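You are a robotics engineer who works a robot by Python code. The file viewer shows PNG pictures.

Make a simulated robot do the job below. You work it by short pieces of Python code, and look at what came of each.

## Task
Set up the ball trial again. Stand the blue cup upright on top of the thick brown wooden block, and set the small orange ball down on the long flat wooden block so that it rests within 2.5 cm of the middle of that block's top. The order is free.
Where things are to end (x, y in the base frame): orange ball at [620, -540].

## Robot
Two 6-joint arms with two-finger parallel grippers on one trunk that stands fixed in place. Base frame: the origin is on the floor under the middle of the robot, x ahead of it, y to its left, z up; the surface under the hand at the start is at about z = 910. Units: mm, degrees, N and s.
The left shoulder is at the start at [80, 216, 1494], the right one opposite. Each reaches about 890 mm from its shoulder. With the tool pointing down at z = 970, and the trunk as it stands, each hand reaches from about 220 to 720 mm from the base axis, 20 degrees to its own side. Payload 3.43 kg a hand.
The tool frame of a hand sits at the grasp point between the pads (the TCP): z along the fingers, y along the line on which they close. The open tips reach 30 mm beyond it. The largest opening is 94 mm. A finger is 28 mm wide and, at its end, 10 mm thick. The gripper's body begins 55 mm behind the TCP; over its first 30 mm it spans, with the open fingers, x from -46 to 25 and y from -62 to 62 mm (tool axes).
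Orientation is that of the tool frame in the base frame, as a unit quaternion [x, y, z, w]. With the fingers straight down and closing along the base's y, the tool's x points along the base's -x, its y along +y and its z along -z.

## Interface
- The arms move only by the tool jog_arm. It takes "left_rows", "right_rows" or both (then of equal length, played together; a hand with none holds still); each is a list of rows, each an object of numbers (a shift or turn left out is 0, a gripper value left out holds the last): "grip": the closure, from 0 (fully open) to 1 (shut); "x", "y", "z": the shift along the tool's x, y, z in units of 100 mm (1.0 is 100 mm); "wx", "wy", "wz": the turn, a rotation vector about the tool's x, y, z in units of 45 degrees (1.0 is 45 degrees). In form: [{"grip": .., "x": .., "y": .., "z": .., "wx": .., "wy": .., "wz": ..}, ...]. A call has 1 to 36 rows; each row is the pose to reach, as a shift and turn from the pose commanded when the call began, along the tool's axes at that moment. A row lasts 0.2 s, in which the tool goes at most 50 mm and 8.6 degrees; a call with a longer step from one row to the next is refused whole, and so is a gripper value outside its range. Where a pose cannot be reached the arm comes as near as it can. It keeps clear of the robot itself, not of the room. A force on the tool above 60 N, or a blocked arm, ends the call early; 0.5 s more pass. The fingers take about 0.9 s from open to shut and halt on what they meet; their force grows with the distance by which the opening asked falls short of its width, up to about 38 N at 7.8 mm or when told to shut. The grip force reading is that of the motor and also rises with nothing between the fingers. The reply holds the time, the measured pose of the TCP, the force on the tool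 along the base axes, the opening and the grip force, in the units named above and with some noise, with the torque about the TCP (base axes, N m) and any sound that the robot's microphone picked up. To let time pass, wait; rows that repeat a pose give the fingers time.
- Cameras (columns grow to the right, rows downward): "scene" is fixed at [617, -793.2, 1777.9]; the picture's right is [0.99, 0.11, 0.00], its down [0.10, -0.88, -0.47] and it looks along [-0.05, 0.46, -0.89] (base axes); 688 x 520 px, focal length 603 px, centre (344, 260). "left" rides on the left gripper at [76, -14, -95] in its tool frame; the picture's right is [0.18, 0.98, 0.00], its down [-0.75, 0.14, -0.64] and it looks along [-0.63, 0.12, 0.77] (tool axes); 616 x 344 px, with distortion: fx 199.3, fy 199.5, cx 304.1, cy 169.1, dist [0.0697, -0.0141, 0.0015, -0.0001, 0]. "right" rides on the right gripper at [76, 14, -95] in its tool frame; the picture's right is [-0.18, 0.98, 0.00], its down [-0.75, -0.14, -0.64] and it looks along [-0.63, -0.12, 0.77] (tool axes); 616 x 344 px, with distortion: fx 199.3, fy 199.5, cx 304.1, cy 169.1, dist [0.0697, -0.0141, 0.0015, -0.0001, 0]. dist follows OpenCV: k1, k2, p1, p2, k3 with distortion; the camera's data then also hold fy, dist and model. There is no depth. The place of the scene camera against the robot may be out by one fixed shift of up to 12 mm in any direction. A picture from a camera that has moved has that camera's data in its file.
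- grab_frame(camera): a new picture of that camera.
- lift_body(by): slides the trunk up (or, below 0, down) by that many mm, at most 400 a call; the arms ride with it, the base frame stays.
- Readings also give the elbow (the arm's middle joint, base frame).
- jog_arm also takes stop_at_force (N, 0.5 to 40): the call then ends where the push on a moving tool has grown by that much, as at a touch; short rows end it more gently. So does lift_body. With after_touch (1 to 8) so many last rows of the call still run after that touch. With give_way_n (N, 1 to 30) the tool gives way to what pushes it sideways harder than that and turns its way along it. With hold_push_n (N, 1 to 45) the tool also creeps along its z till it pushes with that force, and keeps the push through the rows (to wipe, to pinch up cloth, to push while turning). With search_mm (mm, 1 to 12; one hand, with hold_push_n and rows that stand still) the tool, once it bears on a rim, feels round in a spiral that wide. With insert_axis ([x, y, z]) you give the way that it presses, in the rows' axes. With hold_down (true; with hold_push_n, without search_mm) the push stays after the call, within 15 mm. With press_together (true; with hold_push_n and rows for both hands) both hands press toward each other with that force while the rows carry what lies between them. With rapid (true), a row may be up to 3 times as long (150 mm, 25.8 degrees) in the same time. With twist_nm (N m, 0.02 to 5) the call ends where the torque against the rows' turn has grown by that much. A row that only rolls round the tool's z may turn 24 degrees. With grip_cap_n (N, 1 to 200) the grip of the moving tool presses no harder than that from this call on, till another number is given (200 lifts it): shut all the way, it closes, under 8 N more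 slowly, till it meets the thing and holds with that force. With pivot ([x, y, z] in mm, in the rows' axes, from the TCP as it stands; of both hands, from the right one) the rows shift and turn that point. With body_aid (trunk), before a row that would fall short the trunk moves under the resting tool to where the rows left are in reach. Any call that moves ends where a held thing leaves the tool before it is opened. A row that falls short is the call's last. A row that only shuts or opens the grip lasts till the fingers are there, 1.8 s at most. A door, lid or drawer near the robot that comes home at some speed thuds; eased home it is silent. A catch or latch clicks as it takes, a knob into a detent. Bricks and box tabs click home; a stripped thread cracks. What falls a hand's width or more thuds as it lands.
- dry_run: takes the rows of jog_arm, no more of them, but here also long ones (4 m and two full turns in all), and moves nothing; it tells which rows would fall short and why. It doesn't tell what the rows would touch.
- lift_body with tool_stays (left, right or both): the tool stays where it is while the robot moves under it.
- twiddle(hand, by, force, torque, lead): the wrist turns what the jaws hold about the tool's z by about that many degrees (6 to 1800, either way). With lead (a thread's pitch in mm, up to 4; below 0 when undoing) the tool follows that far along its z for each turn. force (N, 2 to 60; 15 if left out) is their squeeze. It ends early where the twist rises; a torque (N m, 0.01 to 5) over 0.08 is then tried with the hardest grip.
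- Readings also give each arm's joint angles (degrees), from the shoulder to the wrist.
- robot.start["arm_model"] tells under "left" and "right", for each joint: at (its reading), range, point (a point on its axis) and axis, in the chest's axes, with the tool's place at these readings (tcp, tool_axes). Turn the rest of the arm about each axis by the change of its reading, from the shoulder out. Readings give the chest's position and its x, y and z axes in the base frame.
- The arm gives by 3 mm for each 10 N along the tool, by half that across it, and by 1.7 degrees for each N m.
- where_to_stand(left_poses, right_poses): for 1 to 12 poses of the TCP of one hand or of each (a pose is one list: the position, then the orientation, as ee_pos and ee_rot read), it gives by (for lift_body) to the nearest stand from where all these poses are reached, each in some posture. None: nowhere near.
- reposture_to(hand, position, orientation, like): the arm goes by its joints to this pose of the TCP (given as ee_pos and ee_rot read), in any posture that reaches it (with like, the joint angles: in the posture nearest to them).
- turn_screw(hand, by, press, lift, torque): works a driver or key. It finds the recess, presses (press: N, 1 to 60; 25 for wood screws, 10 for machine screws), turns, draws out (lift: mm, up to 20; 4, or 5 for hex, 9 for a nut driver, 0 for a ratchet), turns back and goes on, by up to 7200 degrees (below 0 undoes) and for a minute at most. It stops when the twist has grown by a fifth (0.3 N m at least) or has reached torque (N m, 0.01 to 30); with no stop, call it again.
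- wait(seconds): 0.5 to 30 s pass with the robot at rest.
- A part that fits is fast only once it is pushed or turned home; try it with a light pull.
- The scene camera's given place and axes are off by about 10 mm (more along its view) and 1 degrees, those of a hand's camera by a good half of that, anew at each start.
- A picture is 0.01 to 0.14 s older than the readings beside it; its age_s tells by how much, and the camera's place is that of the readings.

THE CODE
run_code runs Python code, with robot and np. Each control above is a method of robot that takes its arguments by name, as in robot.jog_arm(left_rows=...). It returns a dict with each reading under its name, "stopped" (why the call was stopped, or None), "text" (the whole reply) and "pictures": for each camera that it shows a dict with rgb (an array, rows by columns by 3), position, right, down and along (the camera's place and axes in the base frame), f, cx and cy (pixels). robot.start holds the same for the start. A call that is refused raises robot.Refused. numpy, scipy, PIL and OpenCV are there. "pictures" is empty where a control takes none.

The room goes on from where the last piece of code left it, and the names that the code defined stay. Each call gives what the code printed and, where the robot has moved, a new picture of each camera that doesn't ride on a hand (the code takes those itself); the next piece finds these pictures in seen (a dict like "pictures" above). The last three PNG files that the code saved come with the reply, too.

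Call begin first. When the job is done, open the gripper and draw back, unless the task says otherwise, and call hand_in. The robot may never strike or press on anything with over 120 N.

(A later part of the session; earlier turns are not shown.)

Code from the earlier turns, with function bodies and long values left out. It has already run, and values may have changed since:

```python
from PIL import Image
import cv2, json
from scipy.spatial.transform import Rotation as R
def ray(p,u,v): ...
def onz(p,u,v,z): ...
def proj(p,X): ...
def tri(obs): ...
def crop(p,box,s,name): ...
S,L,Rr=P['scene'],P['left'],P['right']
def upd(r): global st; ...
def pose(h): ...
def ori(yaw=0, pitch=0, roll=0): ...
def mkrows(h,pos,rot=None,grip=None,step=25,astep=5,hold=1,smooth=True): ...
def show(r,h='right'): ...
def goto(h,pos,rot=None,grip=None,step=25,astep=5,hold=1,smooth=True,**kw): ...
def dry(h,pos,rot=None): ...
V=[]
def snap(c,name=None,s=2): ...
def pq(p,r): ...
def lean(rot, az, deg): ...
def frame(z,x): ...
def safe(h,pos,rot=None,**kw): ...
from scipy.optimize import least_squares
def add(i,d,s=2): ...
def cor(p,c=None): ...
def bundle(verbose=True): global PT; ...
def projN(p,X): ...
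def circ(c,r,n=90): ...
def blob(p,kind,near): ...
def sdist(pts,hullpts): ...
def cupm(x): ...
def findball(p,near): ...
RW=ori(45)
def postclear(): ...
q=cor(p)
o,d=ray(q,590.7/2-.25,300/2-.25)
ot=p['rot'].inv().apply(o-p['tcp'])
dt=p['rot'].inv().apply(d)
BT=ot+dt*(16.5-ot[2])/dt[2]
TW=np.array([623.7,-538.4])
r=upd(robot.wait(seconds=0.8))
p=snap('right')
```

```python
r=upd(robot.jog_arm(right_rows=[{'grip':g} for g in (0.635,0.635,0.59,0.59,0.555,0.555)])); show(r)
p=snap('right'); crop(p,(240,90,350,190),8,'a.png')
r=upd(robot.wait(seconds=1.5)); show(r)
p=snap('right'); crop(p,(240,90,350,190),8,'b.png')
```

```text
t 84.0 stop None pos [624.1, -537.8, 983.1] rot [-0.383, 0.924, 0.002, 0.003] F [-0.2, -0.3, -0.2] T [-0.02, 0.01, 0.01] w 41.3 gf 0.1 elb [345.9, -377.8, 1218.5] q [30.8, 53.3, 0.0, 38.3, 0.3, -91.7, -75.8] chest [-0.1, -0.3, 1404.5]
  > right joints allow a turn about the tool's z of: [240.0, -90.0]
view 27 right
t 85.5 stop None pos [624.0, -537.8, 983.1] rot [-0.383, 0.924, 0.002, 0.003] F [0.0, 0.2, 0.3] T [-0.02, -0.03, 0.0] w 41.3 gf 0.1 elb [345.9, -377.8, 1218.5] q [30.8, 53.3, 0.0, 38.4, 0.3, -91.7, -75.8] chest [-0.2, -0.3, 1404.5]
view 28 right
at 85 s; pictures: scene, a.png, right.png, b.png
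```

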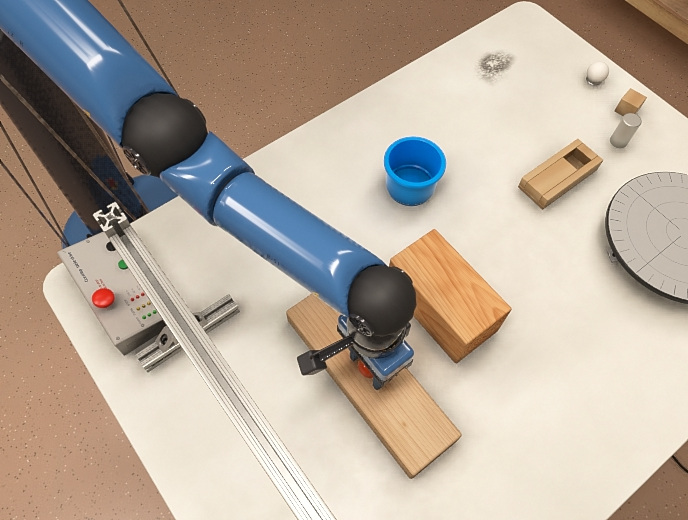

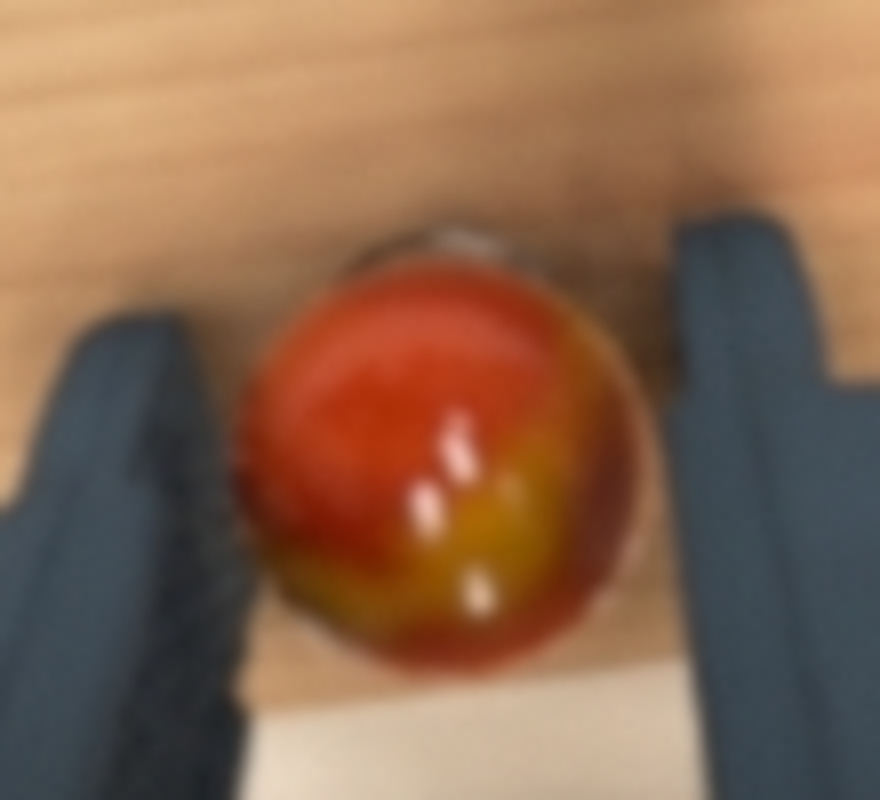

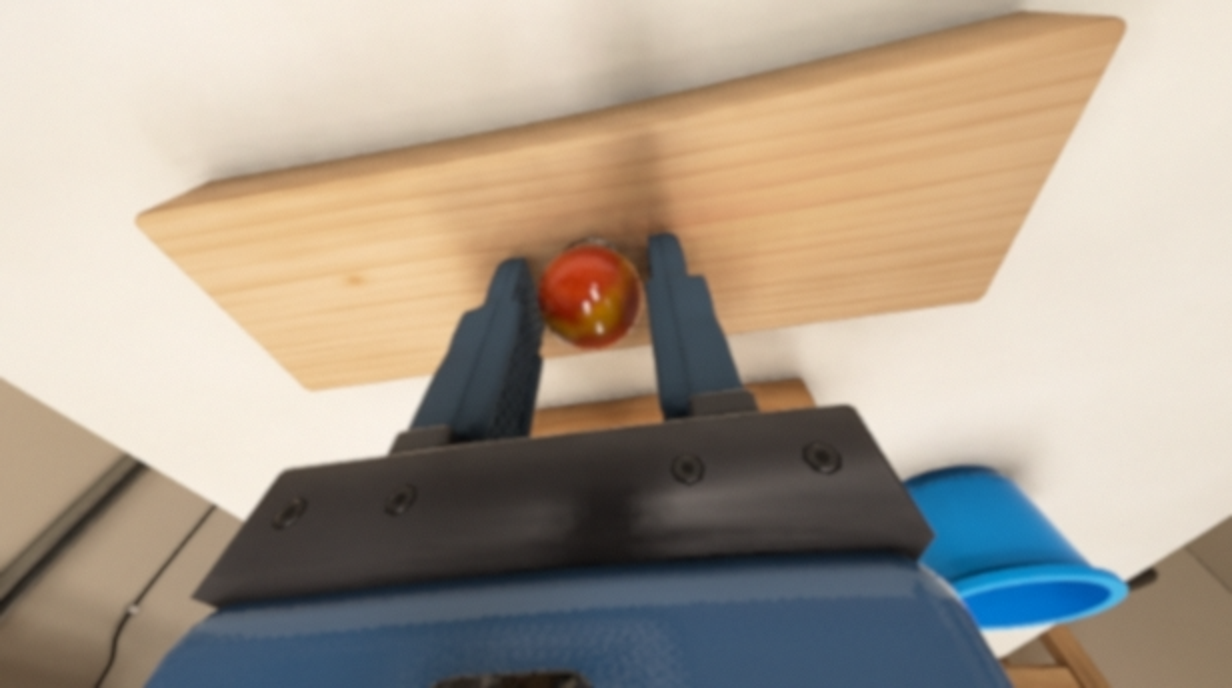

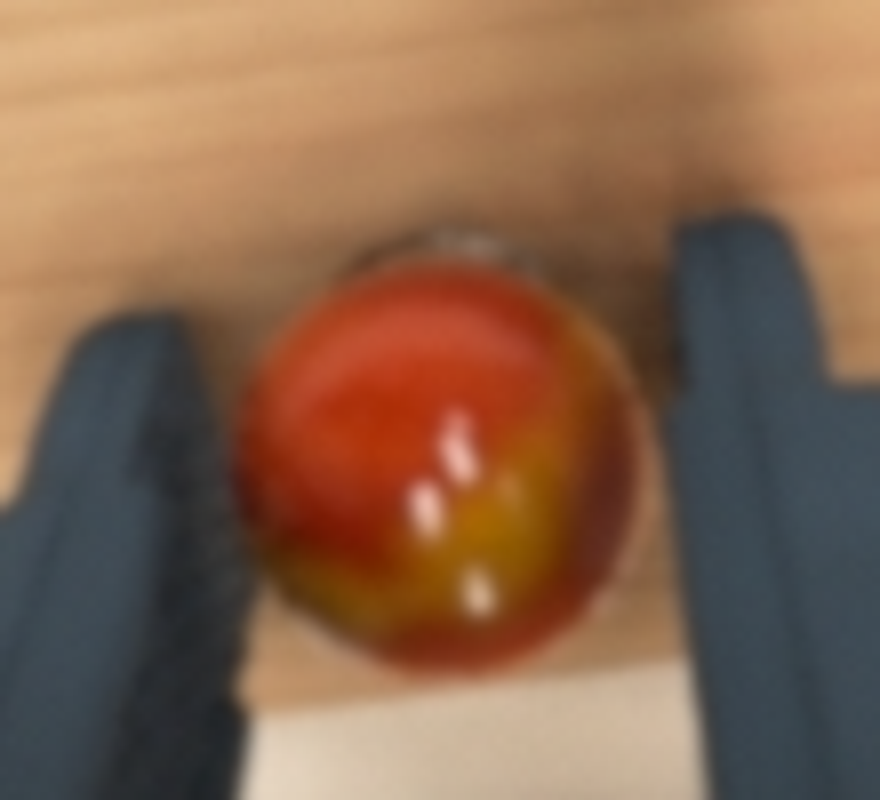

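```python
r=upd(robot.jog_arm(right_rows=[{'grip':0.35}]*2)); show(r)
goto('right',[624,-537.8,1070],RW,step=12)
upd(robot.wait(seconds=0.5)); snap('right')
safe('right',[670,-370,1075],RW,step=25)
r=upd(robot.lift_body(by=70)); show(r)
cv_=[S,L,V[0],V[1],V[2],V[5],V[7],V[8],V[9],V[11]]
cs=[]
for p in cv_:
    c=blob(p,'cup',proj(cor(p),[657,-190,975])); c=c[(c[:,1]>2)&(c[:,0]<p['rgb'].shape[1]-3)][::8]; cs.append(c)
def sd2(c,q,x):
    lip=np.r_[circ([x[0],x[1],x[2]],x[3]),circ([x[0],x[1],x[2]-x[6]],x[3])]
    body=np.r_[circ([x[0],x[1],x[2]-2],x[5]),circ([x[0],x[1],911],x[4])]
    return np.minimum(sdist(c,projN(q,lip)),sdist(c,projN(q,body)))
s=least_squares(lambda x:np.concatenate([sd2(c,cor(p),x) for p,c in zip(cv_,cs)]),[657,-190,983,50,39,45,4],loss='soft_l1')
print('cup',s.x,np.std(s.fun)); CUP=s.x
crop(V[11],(320,0,420,90),9,'a.png')
crop(V[28],(440,220,580,330),7,'b.png')
```

```text
t 86.5 stop None pos [623.6, -537.2, 982.6] rot [-0.383, 0.924, 0.002, 0.003] F [-0.1, -1.1, 0.2] T [0.01, 0.0, 0.02] w 61.0 gf 0.0 elb [348.4, -375.2, 1215.9] q [30.8, 53.2, 0.0, 38.6, 0.3, -91.8, -75.8] chest [-0.2, -0.3, 1404.5]
  > right joints allow a turn about the tool's z of: [240.0, -90.0]
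t 88.9 stop None pos [623.6, -538.0, 1070.3] rot [-0.383, 0.924, 0.002, 0.003] F [-0.2, 0.4, -0.4] T [-0.03, 0.0, -0.02] w 61.0 gf 0.1 elb [350.9, -376.7, 1222.6] q [30.8, 54.4, 0.0, 51.9, 0.3, -106.3, -75.7] chest [-0.1, -0.2, 1404.5]
  > right joints allow a turn about the tool's z of: [240.0, -90.0]
view 29 right
t 92.2 stop None pos [668.2, -370.2, 1074.5] rot [-0.382, 0.924, -0.002, -0.004] F [-0.4, -0.2, -0.8] T [-0.01, 0.0, 0.01] w 61.0 gf 0.1 elb [370.8, -293.0, 1198.7] q [14.6, 49.6, 0.0, 62.2, -0.5, -111.9, -59.7] chest [-0.1, -0.3, 1404.5]
  > right joints allow a turn about the tool's z of: [230.0, -110.0]
t 93.6 stop None pos [669.3, -371.0, 1145.0] rot [-0.382, 0.924, -0.002, -0.004] F [-0.6, -0.2, 0.1] T [0.02, -0.02, -0.01] w 61.0 gf 0.0 elb [367.7, -290.4, 1264.8] q [14.6, 49.6, 0.0, 62.0, -0.5, -111.8, -59.7] chest [0.8, -0.1, 1473.0]
cup [ 657.4 -189.8  984.5   50.2   38.4   46.4    5.7] 0.9987782145151651
at 94 s; pictures: scene, right.png, a.png, b.png
```

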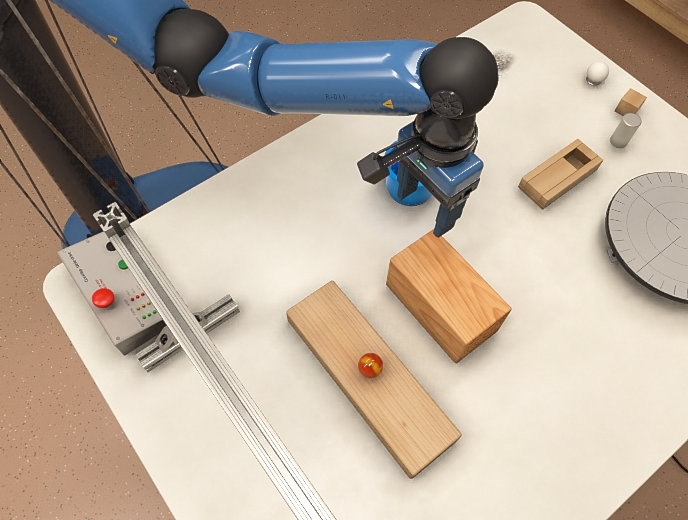

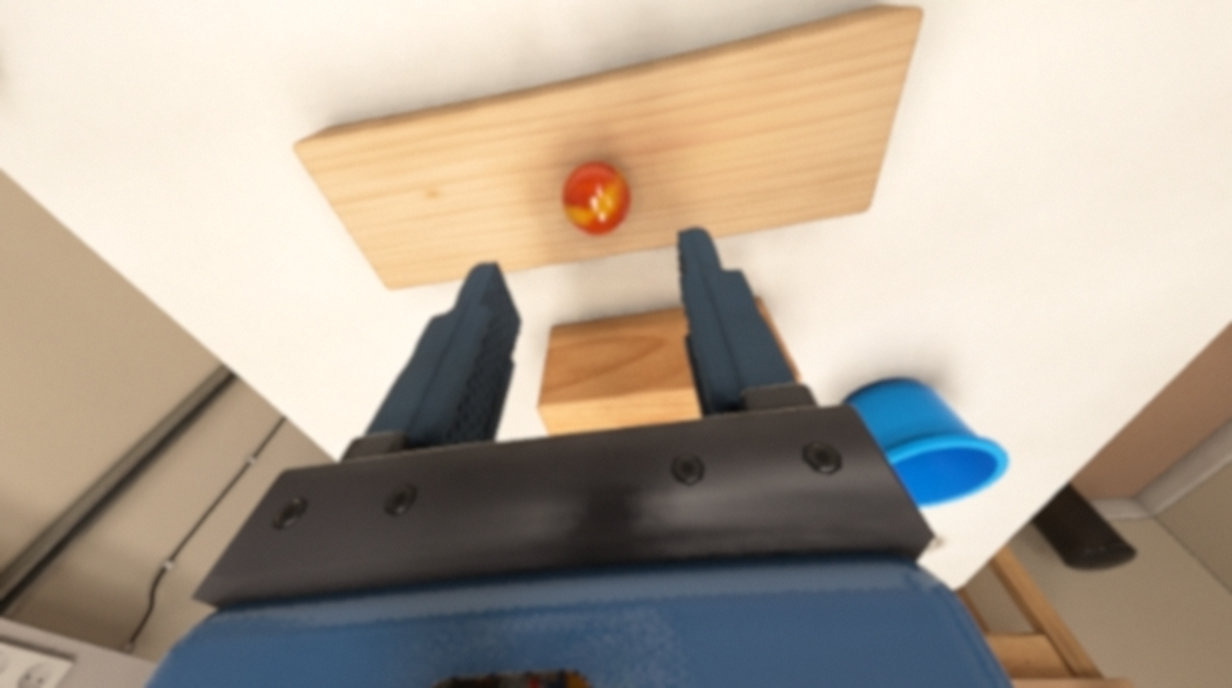

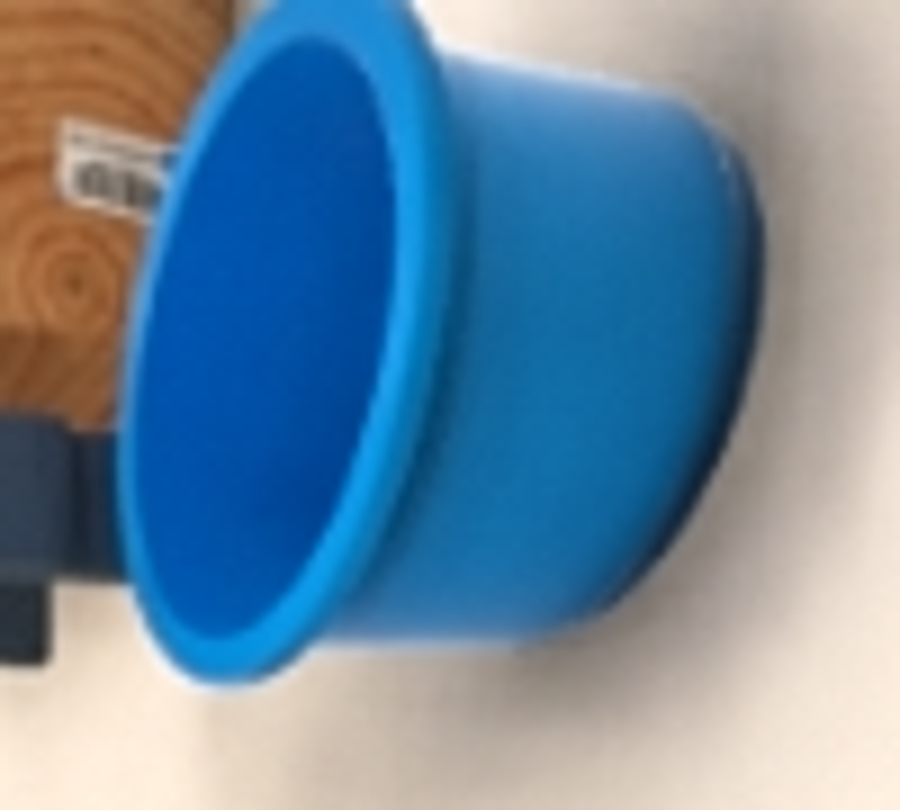

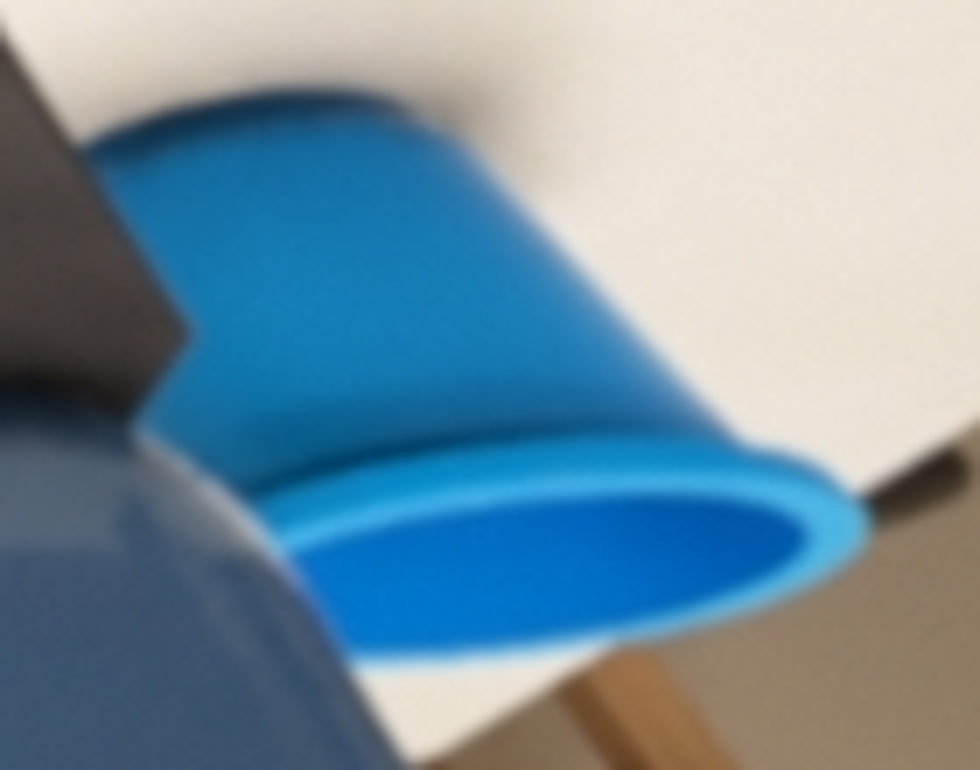

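```python
RC=lean(ori(45),135,3)
u135=np.array([-0.7071,0.7071,0])
GC=np.array([CUP[0],CUP[1],980])+45.2*u135
zc=RC.apply([0,0,1]); print(GC,zc)
safe('right',[655,-260,1100],RC,grip=0.55)
safe('right',GC-65*zc,RC,grip=0.55)
upd(robot.wait(seconds=0.5)); p=snap('right'); snap('left')
def overlay(p,curves,name,s=2):
    q=cor(p); im=cv2.resize(p['rgb'],None,fx=s,fy=s,interpolation=cv2.INTER_CUBIC).copy()
    for c in curves:
        for u,v in projN(q,c): cv2.circle(im,(int(round((u+.5)*s-.5)),int(round((v+.5)*s-.5))),1,(255,0,0),-1)
    Image.fromarray(im).save(name)
overlay(p,[circ(CUP[:3],50.2),circ(CUP[:3],42.5)],'right.png')
```

```text
[ 625.5 -157.9  980. ] [ 0. -0. -1.]
t 96.3 stop None pos [654.4, -259.3, 1100.3] rot [-0.382, 0.924, -0.026, 0.011] F [-0.4, -0.2, -0.3] T [-0.02, 0.01, -0.01] w 44.1 gf 0.2 elb [337.8, -232.3, 1214.8] q [3.6, 39.4, 0.0, 73.3, -2.3, -110.1, -49.4] chest [0.9, -0.1, 1473.1]
  > right joints allow a turn about the tool's z of: [220.0, -120.0]
t 98.6 stop None pos [623.2, -155.5, 1043.1] rot [-0.382, 0.924, -0.02, 0.011] F [-0.7, 0.2, 0.5] T [-0.01, -0.03, 0.01] w 44.1 gf 0.0 elb [303.5, -187.7, 1186.4] q [-7.1, 32.3, 0.0, 75.6, -2.1, -106.0, -38.4] chest [1.1, -0.2, 1473.0]
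  > right joints allow a turn about the tool's z of: [210.0, -130.0]
view 30 right
view 31 left
at 99 s; pictures: scene, left.png, right.png
```

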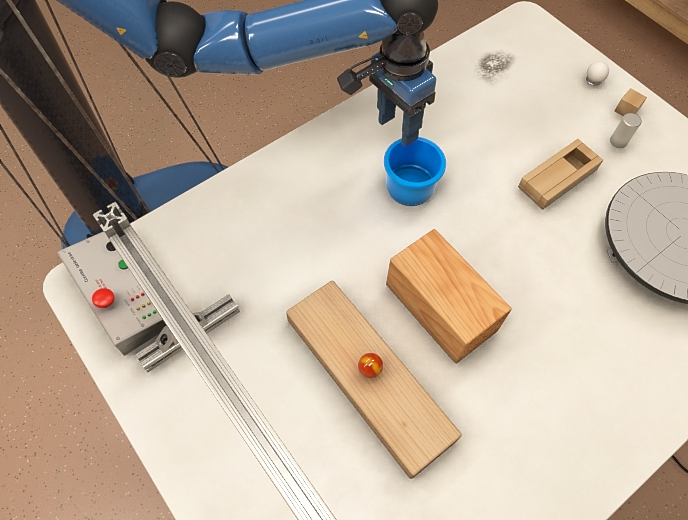

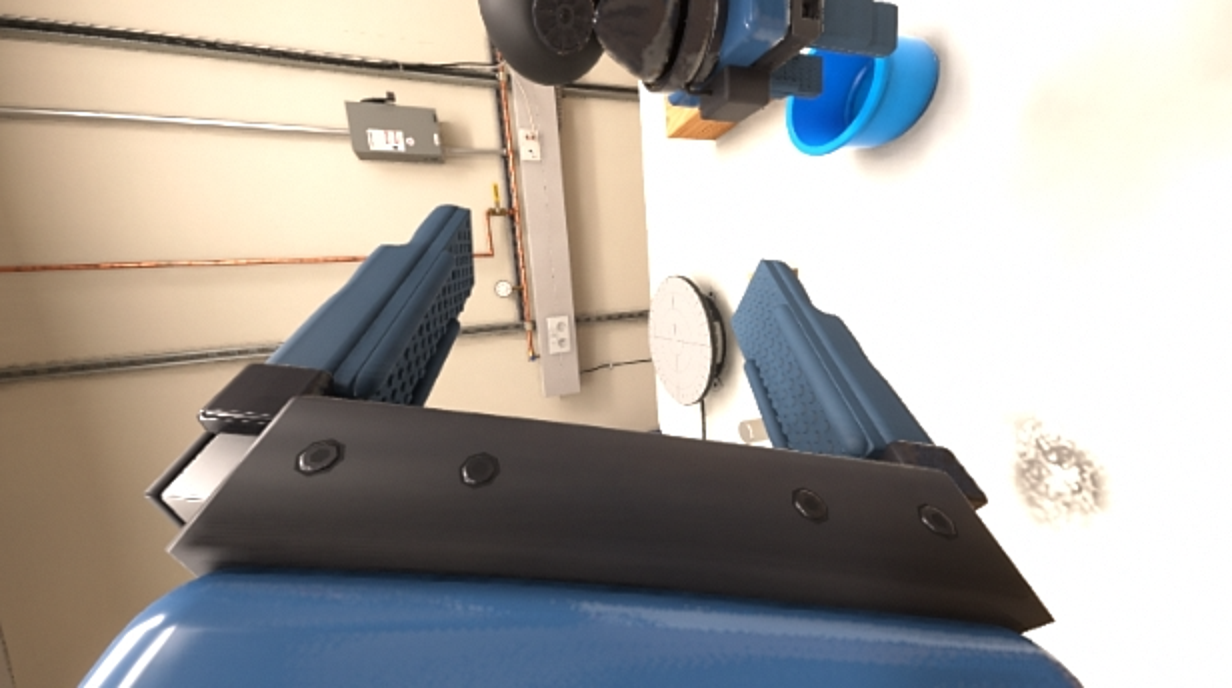

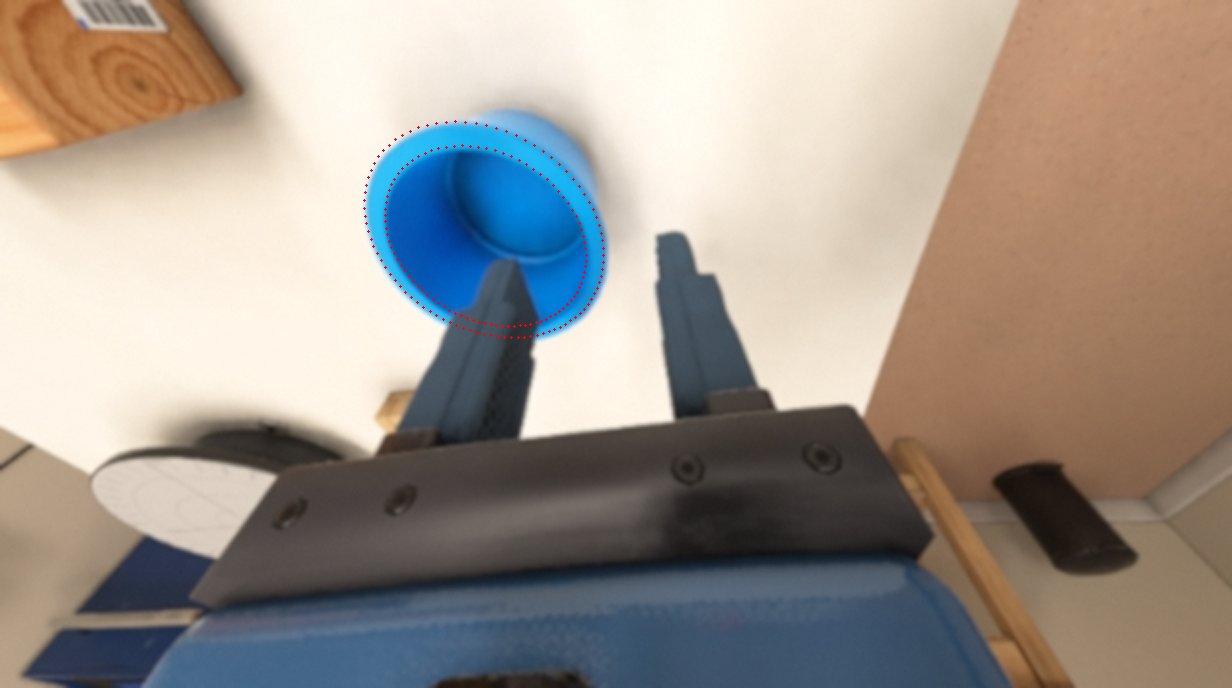

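```python
GC2=GC+np.array([1,1,0])
goto('right',GC2,RC,step=10,stop_at_force=3)
upd(robot.wait(seconds=0.5)); p=snap('right'); overlay(p,[circ(CUP[:3],50.2),circ(CUP[:3],42.5)],'right.png')
```

```text
t 102.9 stop None pos [627.3, -156.8, 982.5] rot [-0.386, 0.922, -0.024, 0.008] F [0.0, -1.3, -0.5] T [-0.02, 0.0, -0.01] w 47.5 gf 0.0 elb [303.9, -186.3, 1188.5] q [-7.0, 32.4, 0.0, 64.3, -2.4, -95.0, -38.7] chest [1.1, -0.1, 1473.0]
  > right joints allow a turn about the tool's z of: [210.0, -130.0]
view 32 right
at 103 s; pictures: scene, right.png
```

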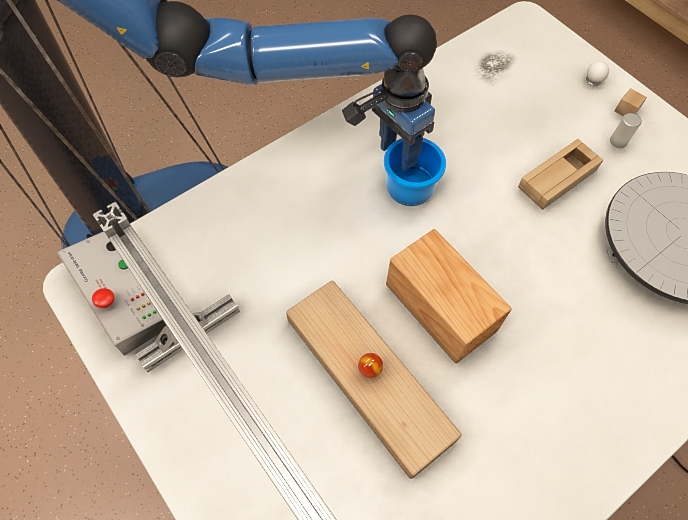

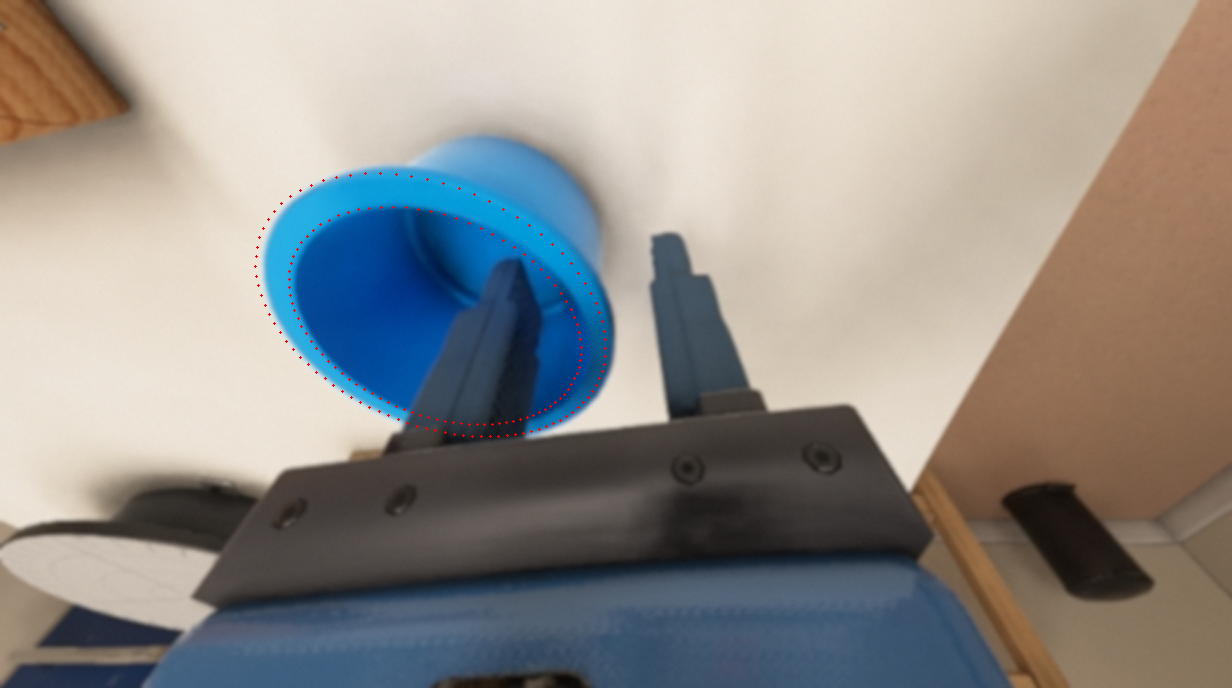

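```python
r=upd(robot.jog_arm(right_rows=[{'grip':0.8,'z':0.02,'y':0.005}]*3)); show(r)
snap('right','a')
r=upd(robot.jog_arm(right_rows=[{'grip':1.0}]*6,grip_cap_n=24)); show(r)
p=snap('right'); overlay(p,[circ(CUP[:3],50.2),circ(CUP[:3],42.5)],'right.png'); snap('left')
```

```text
t 104.5 stop None pos [628.5, -155.3, 980.0] rot [-0.386, 0.922, -0.025, 0.01] F [0.0, -0.4, -0.1] T [0.0, -0.02, -0.01] w 28.4 gf 0.1 elb [303.6, -186.9, 1184.8] q [-7.1, 32.1, 0.0, 64.3, -2.4, -94.4, -38.5] chest [1.1, -0.1, 1473.0]
  > right joints allow a turn about the tool's z of: [210.0, -130.0]
view 33 right
t 106.5 stop None pos [628.8, -155.4, 979.8] rot [-0.386, 0.922, -0.025, 0.01] F [0.2, -0.3, -0.1] T [0.02, 0.0, -0.01] w 13.7 gf 21.6 elb [302.0, -188.1, 1187.8] q [-7.1, 32.2, 0.0, 64.1, -2.4, -94.4, -38.5] chest [1.1, -0.1, 1473.0]
  > right joints allow a turn about the tool's z of: [210.0, -130.0]
view 34 right
view 35 left
at 107 s; pictures: scene, a.png, right.png, left.png
```

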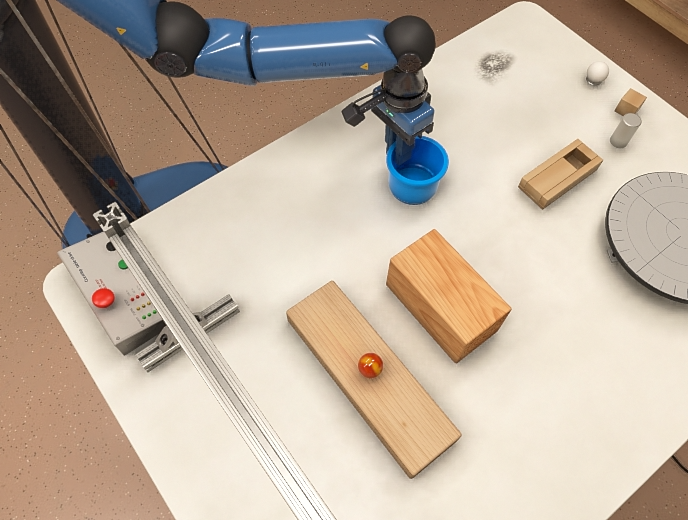

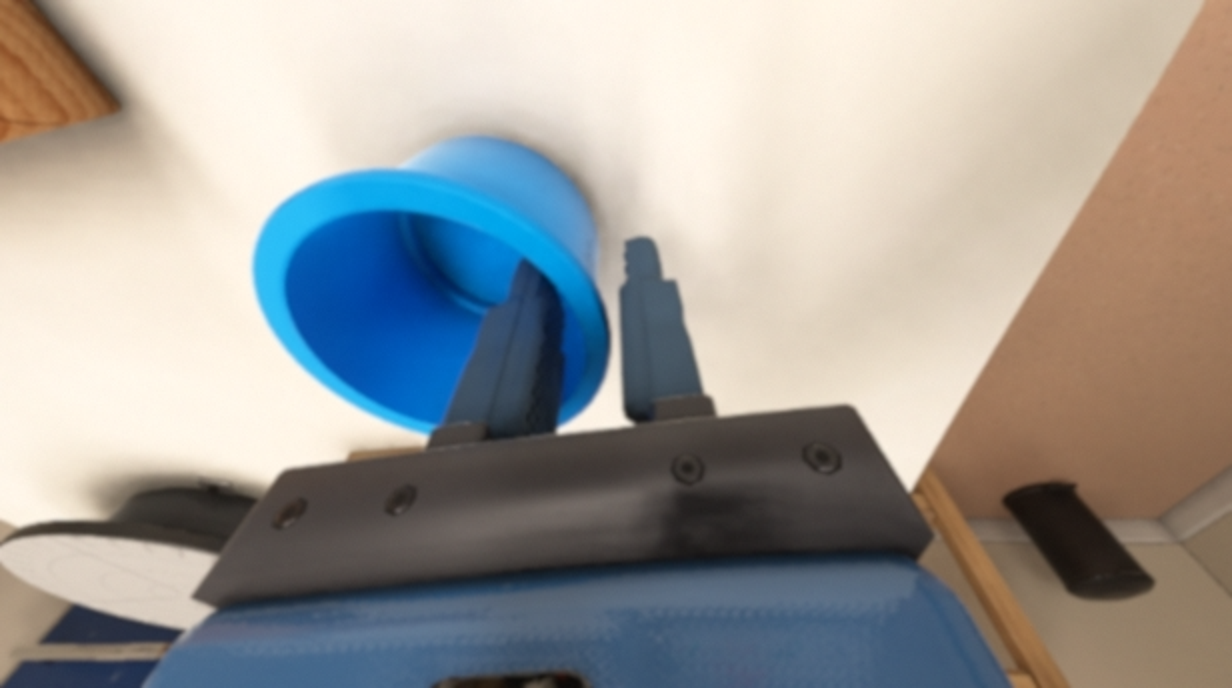

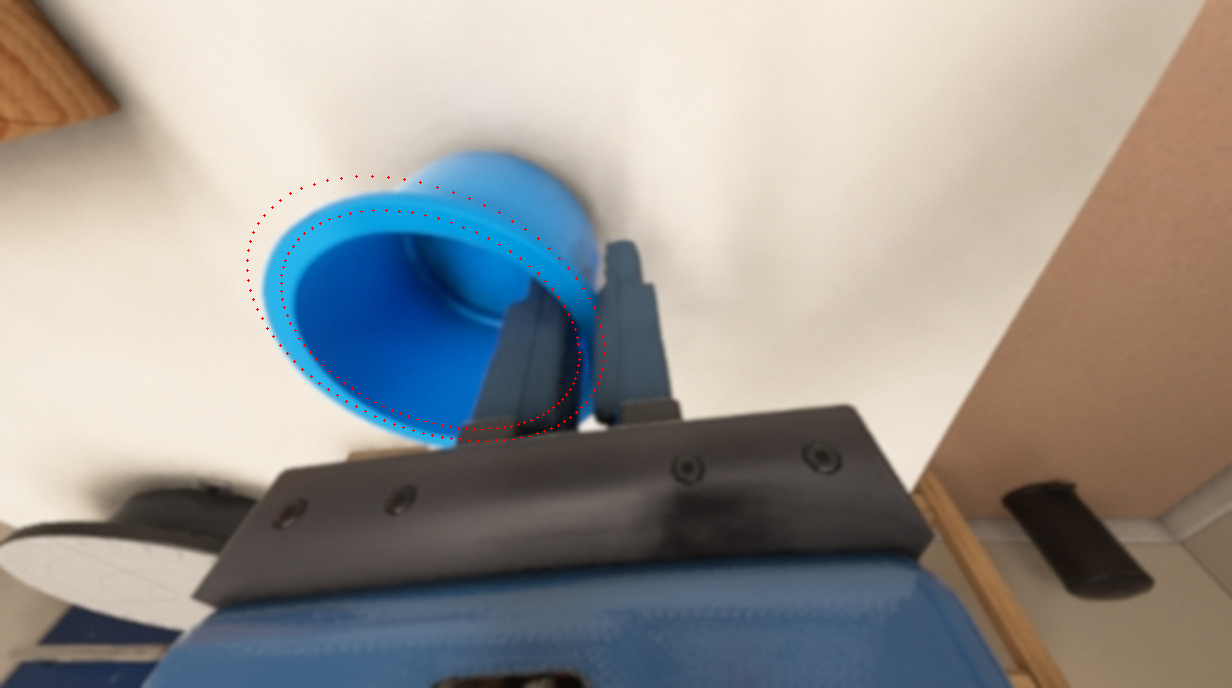

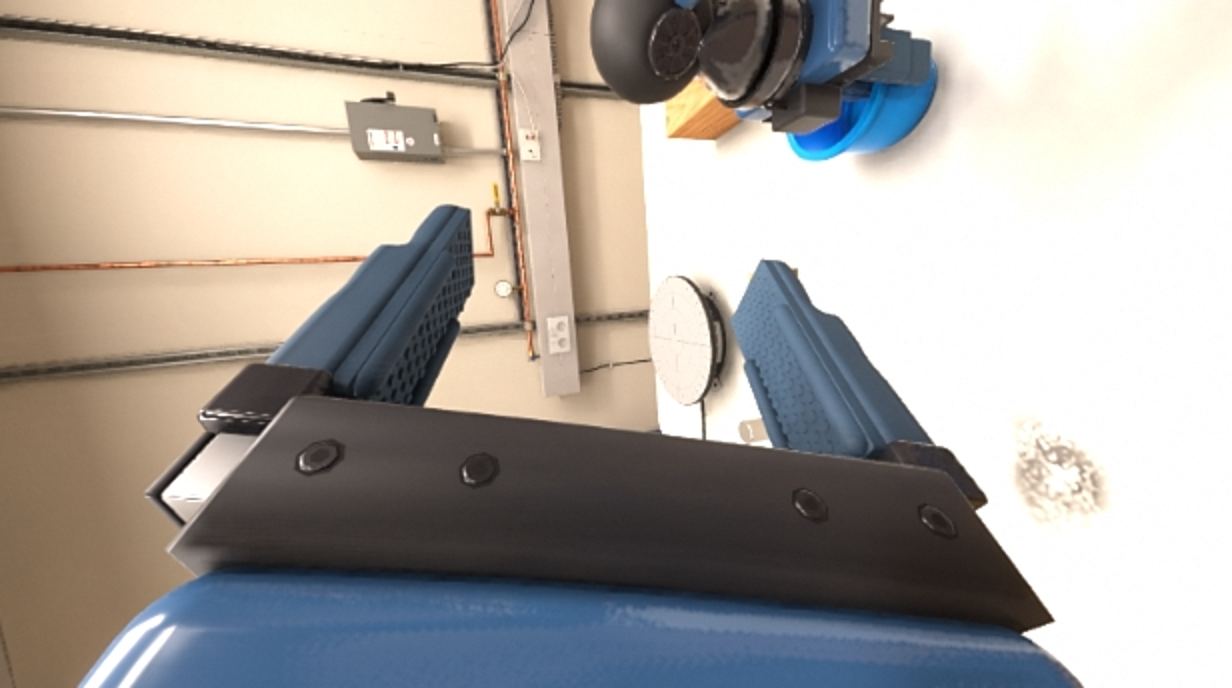

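```python
p0,r0=pose('right')
goto('right',p0+[0,0,30],r0,step=6)
r=upd(robot.wait(seconds=1.0)); show(r)
p=snap('right'); ps=snap('scene'); crop(ps,(360,80,480,220),7,'scene.png')
```

```text
t 108.5 stop None pos [628.6, -155.7, 1009.2] rot [-0.386, 0.922, -0.025, 0.01] F [0.5, 0.2, 0.1] T [0.02, 0.03, -0.02] w 13.7 gf 21.3 elb [307.5, -187.2, 1187.2] q [-7.1, 32.4, 0.0, 69.0, -2.4, -99.5, -38.8] chest [1.1, -0.1, 1473.0]
  > right joints allow a turn about the tool's z of: [210.0, -130.0]
t 109.5 stop None pos [628.7, -155.7, 1009.1] rot [-0.386, 0.922, -0.025, 0.01] F [-0.2, 0.4, -0.5] T [0.01, 0.01, 0.02] w 13.7 gf 21.0 elb [307.5, -187.2, 1187.2] q [-7.1, 32.4, 0.0, 69.0, -2.4, -99.5, -38.8] chest [1.1, -0.1, 1473.0]
view 36 right
view 37 scene
at 109 s; pictures: scene, right.png, scene.png
```

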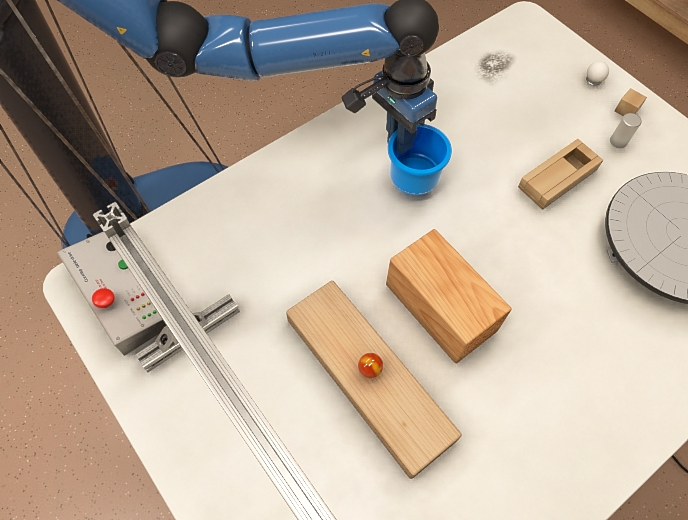

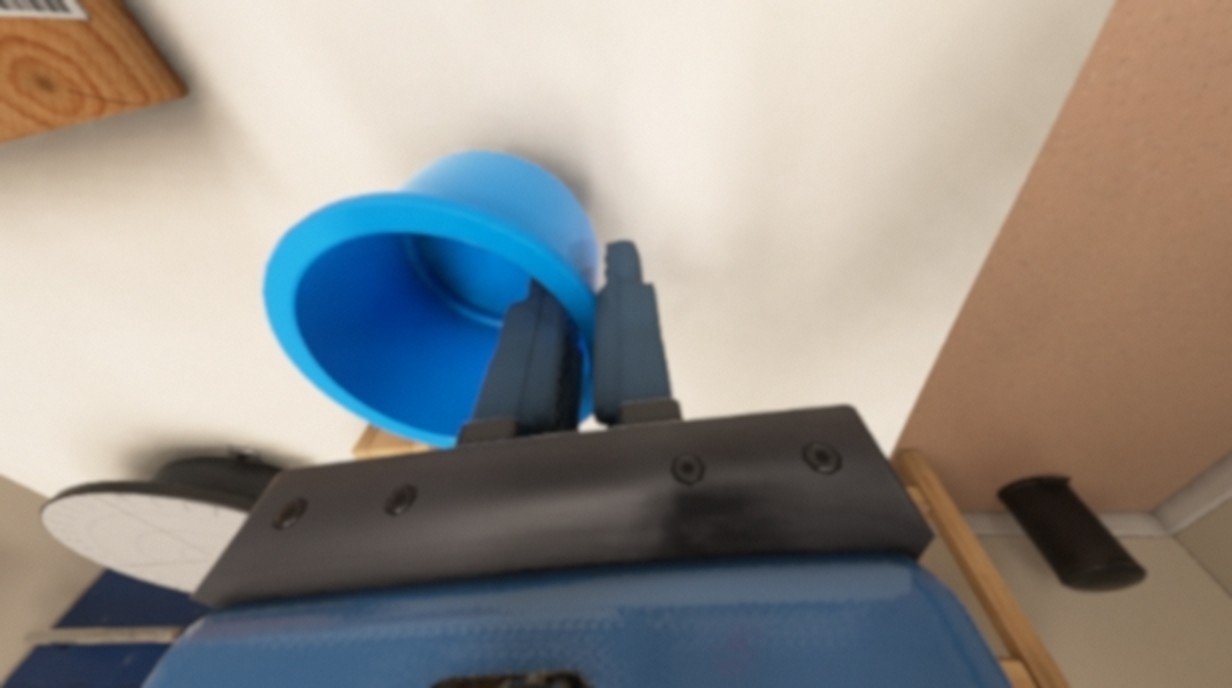

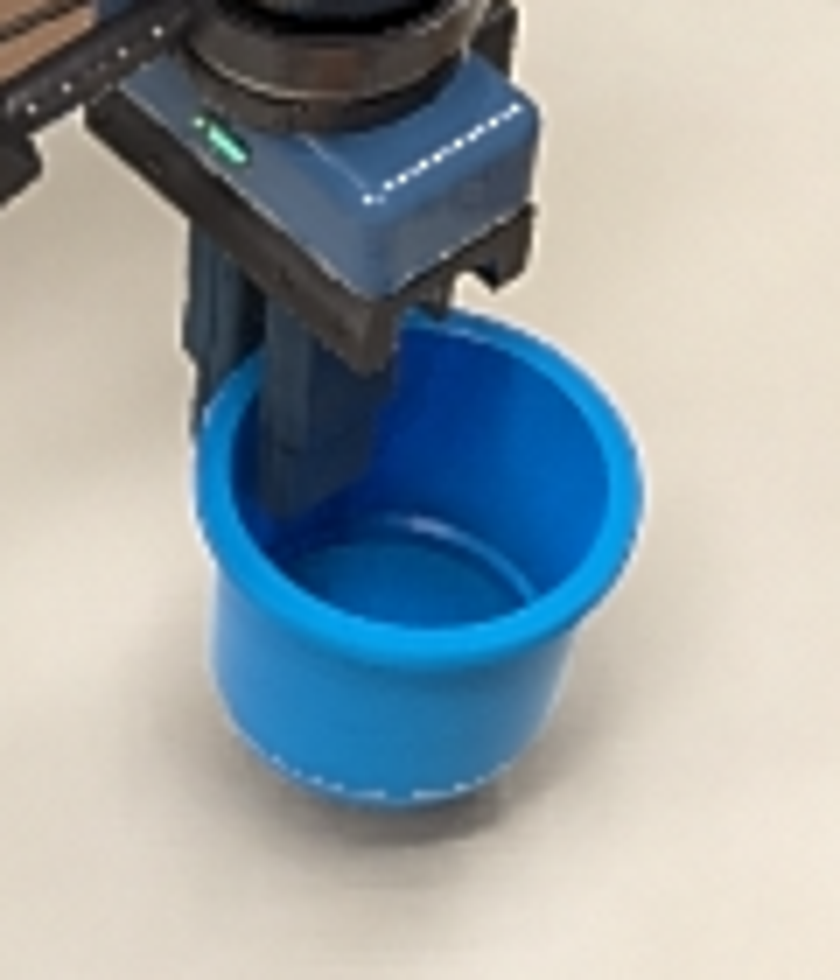

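```python
def cupfit(views,x0,keep):
    cs=[]
    for p,k in zip(views,keep):
        c=blob(p,'cup',proj(cor(p),np.array(x0[:3])+[10,-10,-10])); c=c[k(c)][::6]; cs.append(c)
    def model(x):
        Rm=R.from_rotvec([x[3],x[4],0],degrees=True)
        lip=Rm.apply(np.r_[circ([0,0,0],CUP[3]),circ([0,0,-CUP[6]],CUP[3])])+x[:3]
        body=Rm.apply(np.r_[circ([0,0,-2],CUP[5]),circ([0,0,911-CUP[2]],CUP[4])])+x[:3]
        return lip,body
    def f(x):
        lip,body=model(x)
        return np.concatenate([np.minimum(sdist(c,projN(cor(p),lip)),sdist(c,projN(cor(p),body))) for p,c in zip(views,cs)])
    s=least_squares(f,x0,loss='soft_l1'); return s.x,np.std(s.fun)
x,e=cupfit([V[36],V[37]],[662,-186,1014,0,0],[lambda c:((c[:,0]<215)&(c[:,1]<212))|((c[:,1]<115)),lambda c:(c[:,1]>150)|(c[:,0]>435)])
print(x,e); OFF=x[:3]-V[36]['tcp']; print('off',OFF)
BC=np.mean([PT[k] for k in 'ABCD'],0); print('block',BC)
RC2=pose('right')[1]
safe('right',[630,-160,1095],RC2,step=15)
safe('right',[BC[0]-OFF[0],BC[1]-OFF[1],1100],RC2,step=20)
r=upd(robot.wait(seconds=0.7)); show(r)
p=snap('right'); ps=snap('scene'); crop(ps,(360,160,540,380),5,'scene.png'); snap('left')
```

```text
[ 660.2 -184.  1014.2   -2.1   -0.2] 7.439556568353784
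off [ 31.5 -28.3   5.1]
block [ 723.  -410.4  996.7]
t 111.6 stop None pos [630.9, -160.5, 1094.9] rot [-0.386, 0.922, -0.026, 0.011] F [-0.4, 0.0, -0.6] T [0.04, 0.01, 0.03] w 13.7 gf 21.2 elb [318.1, -185.8, 1201.1] q [-6.6, 35.7, 0.0, 79.0, -2.6, -112.7, -39.8] chest [1.2, -0.1, 1473.0]
  > right joints allow a turn about the tool's z of: [210.0, -130.0]
t 115.4 stop None pos [689.3, -381.3, 1098.7] rot [-0.386, 0.922, -0.024, 0.01] F [0.4, 0.3, -0.8] T [0.0, 0.04, -0.03] w 13.7 gf 21.4 elb [373.6, -294.0, 1272.6] q [14.8, 50.7, 0.0, 51.9, -1.5, -99.9, -60.5] chest [1.1, -0.2, 1473.0]
  > right joints allow a turn about the tool's z of: [230.0, -110.0]
t 116.1 stop None pos [689.3, -381.1, 1098.7] rot [-0.386, 0.922, -0.024, 0.01] F [0.6, -0.8, 0.1] T [-0.01, 0.01, 0.0] w 13.7 gf 20.4 elb [373.6, -294.0, 1272.6] q [14.8, 50.7, 0.0, 51.9, -1.5, -99.9, -60.5] chest [1.1, -0.2, 1473.0]
view 38 right
view 39 scene
view 40 left
at 116 s; pictures: scene, right.png, scene.png, left.png
```

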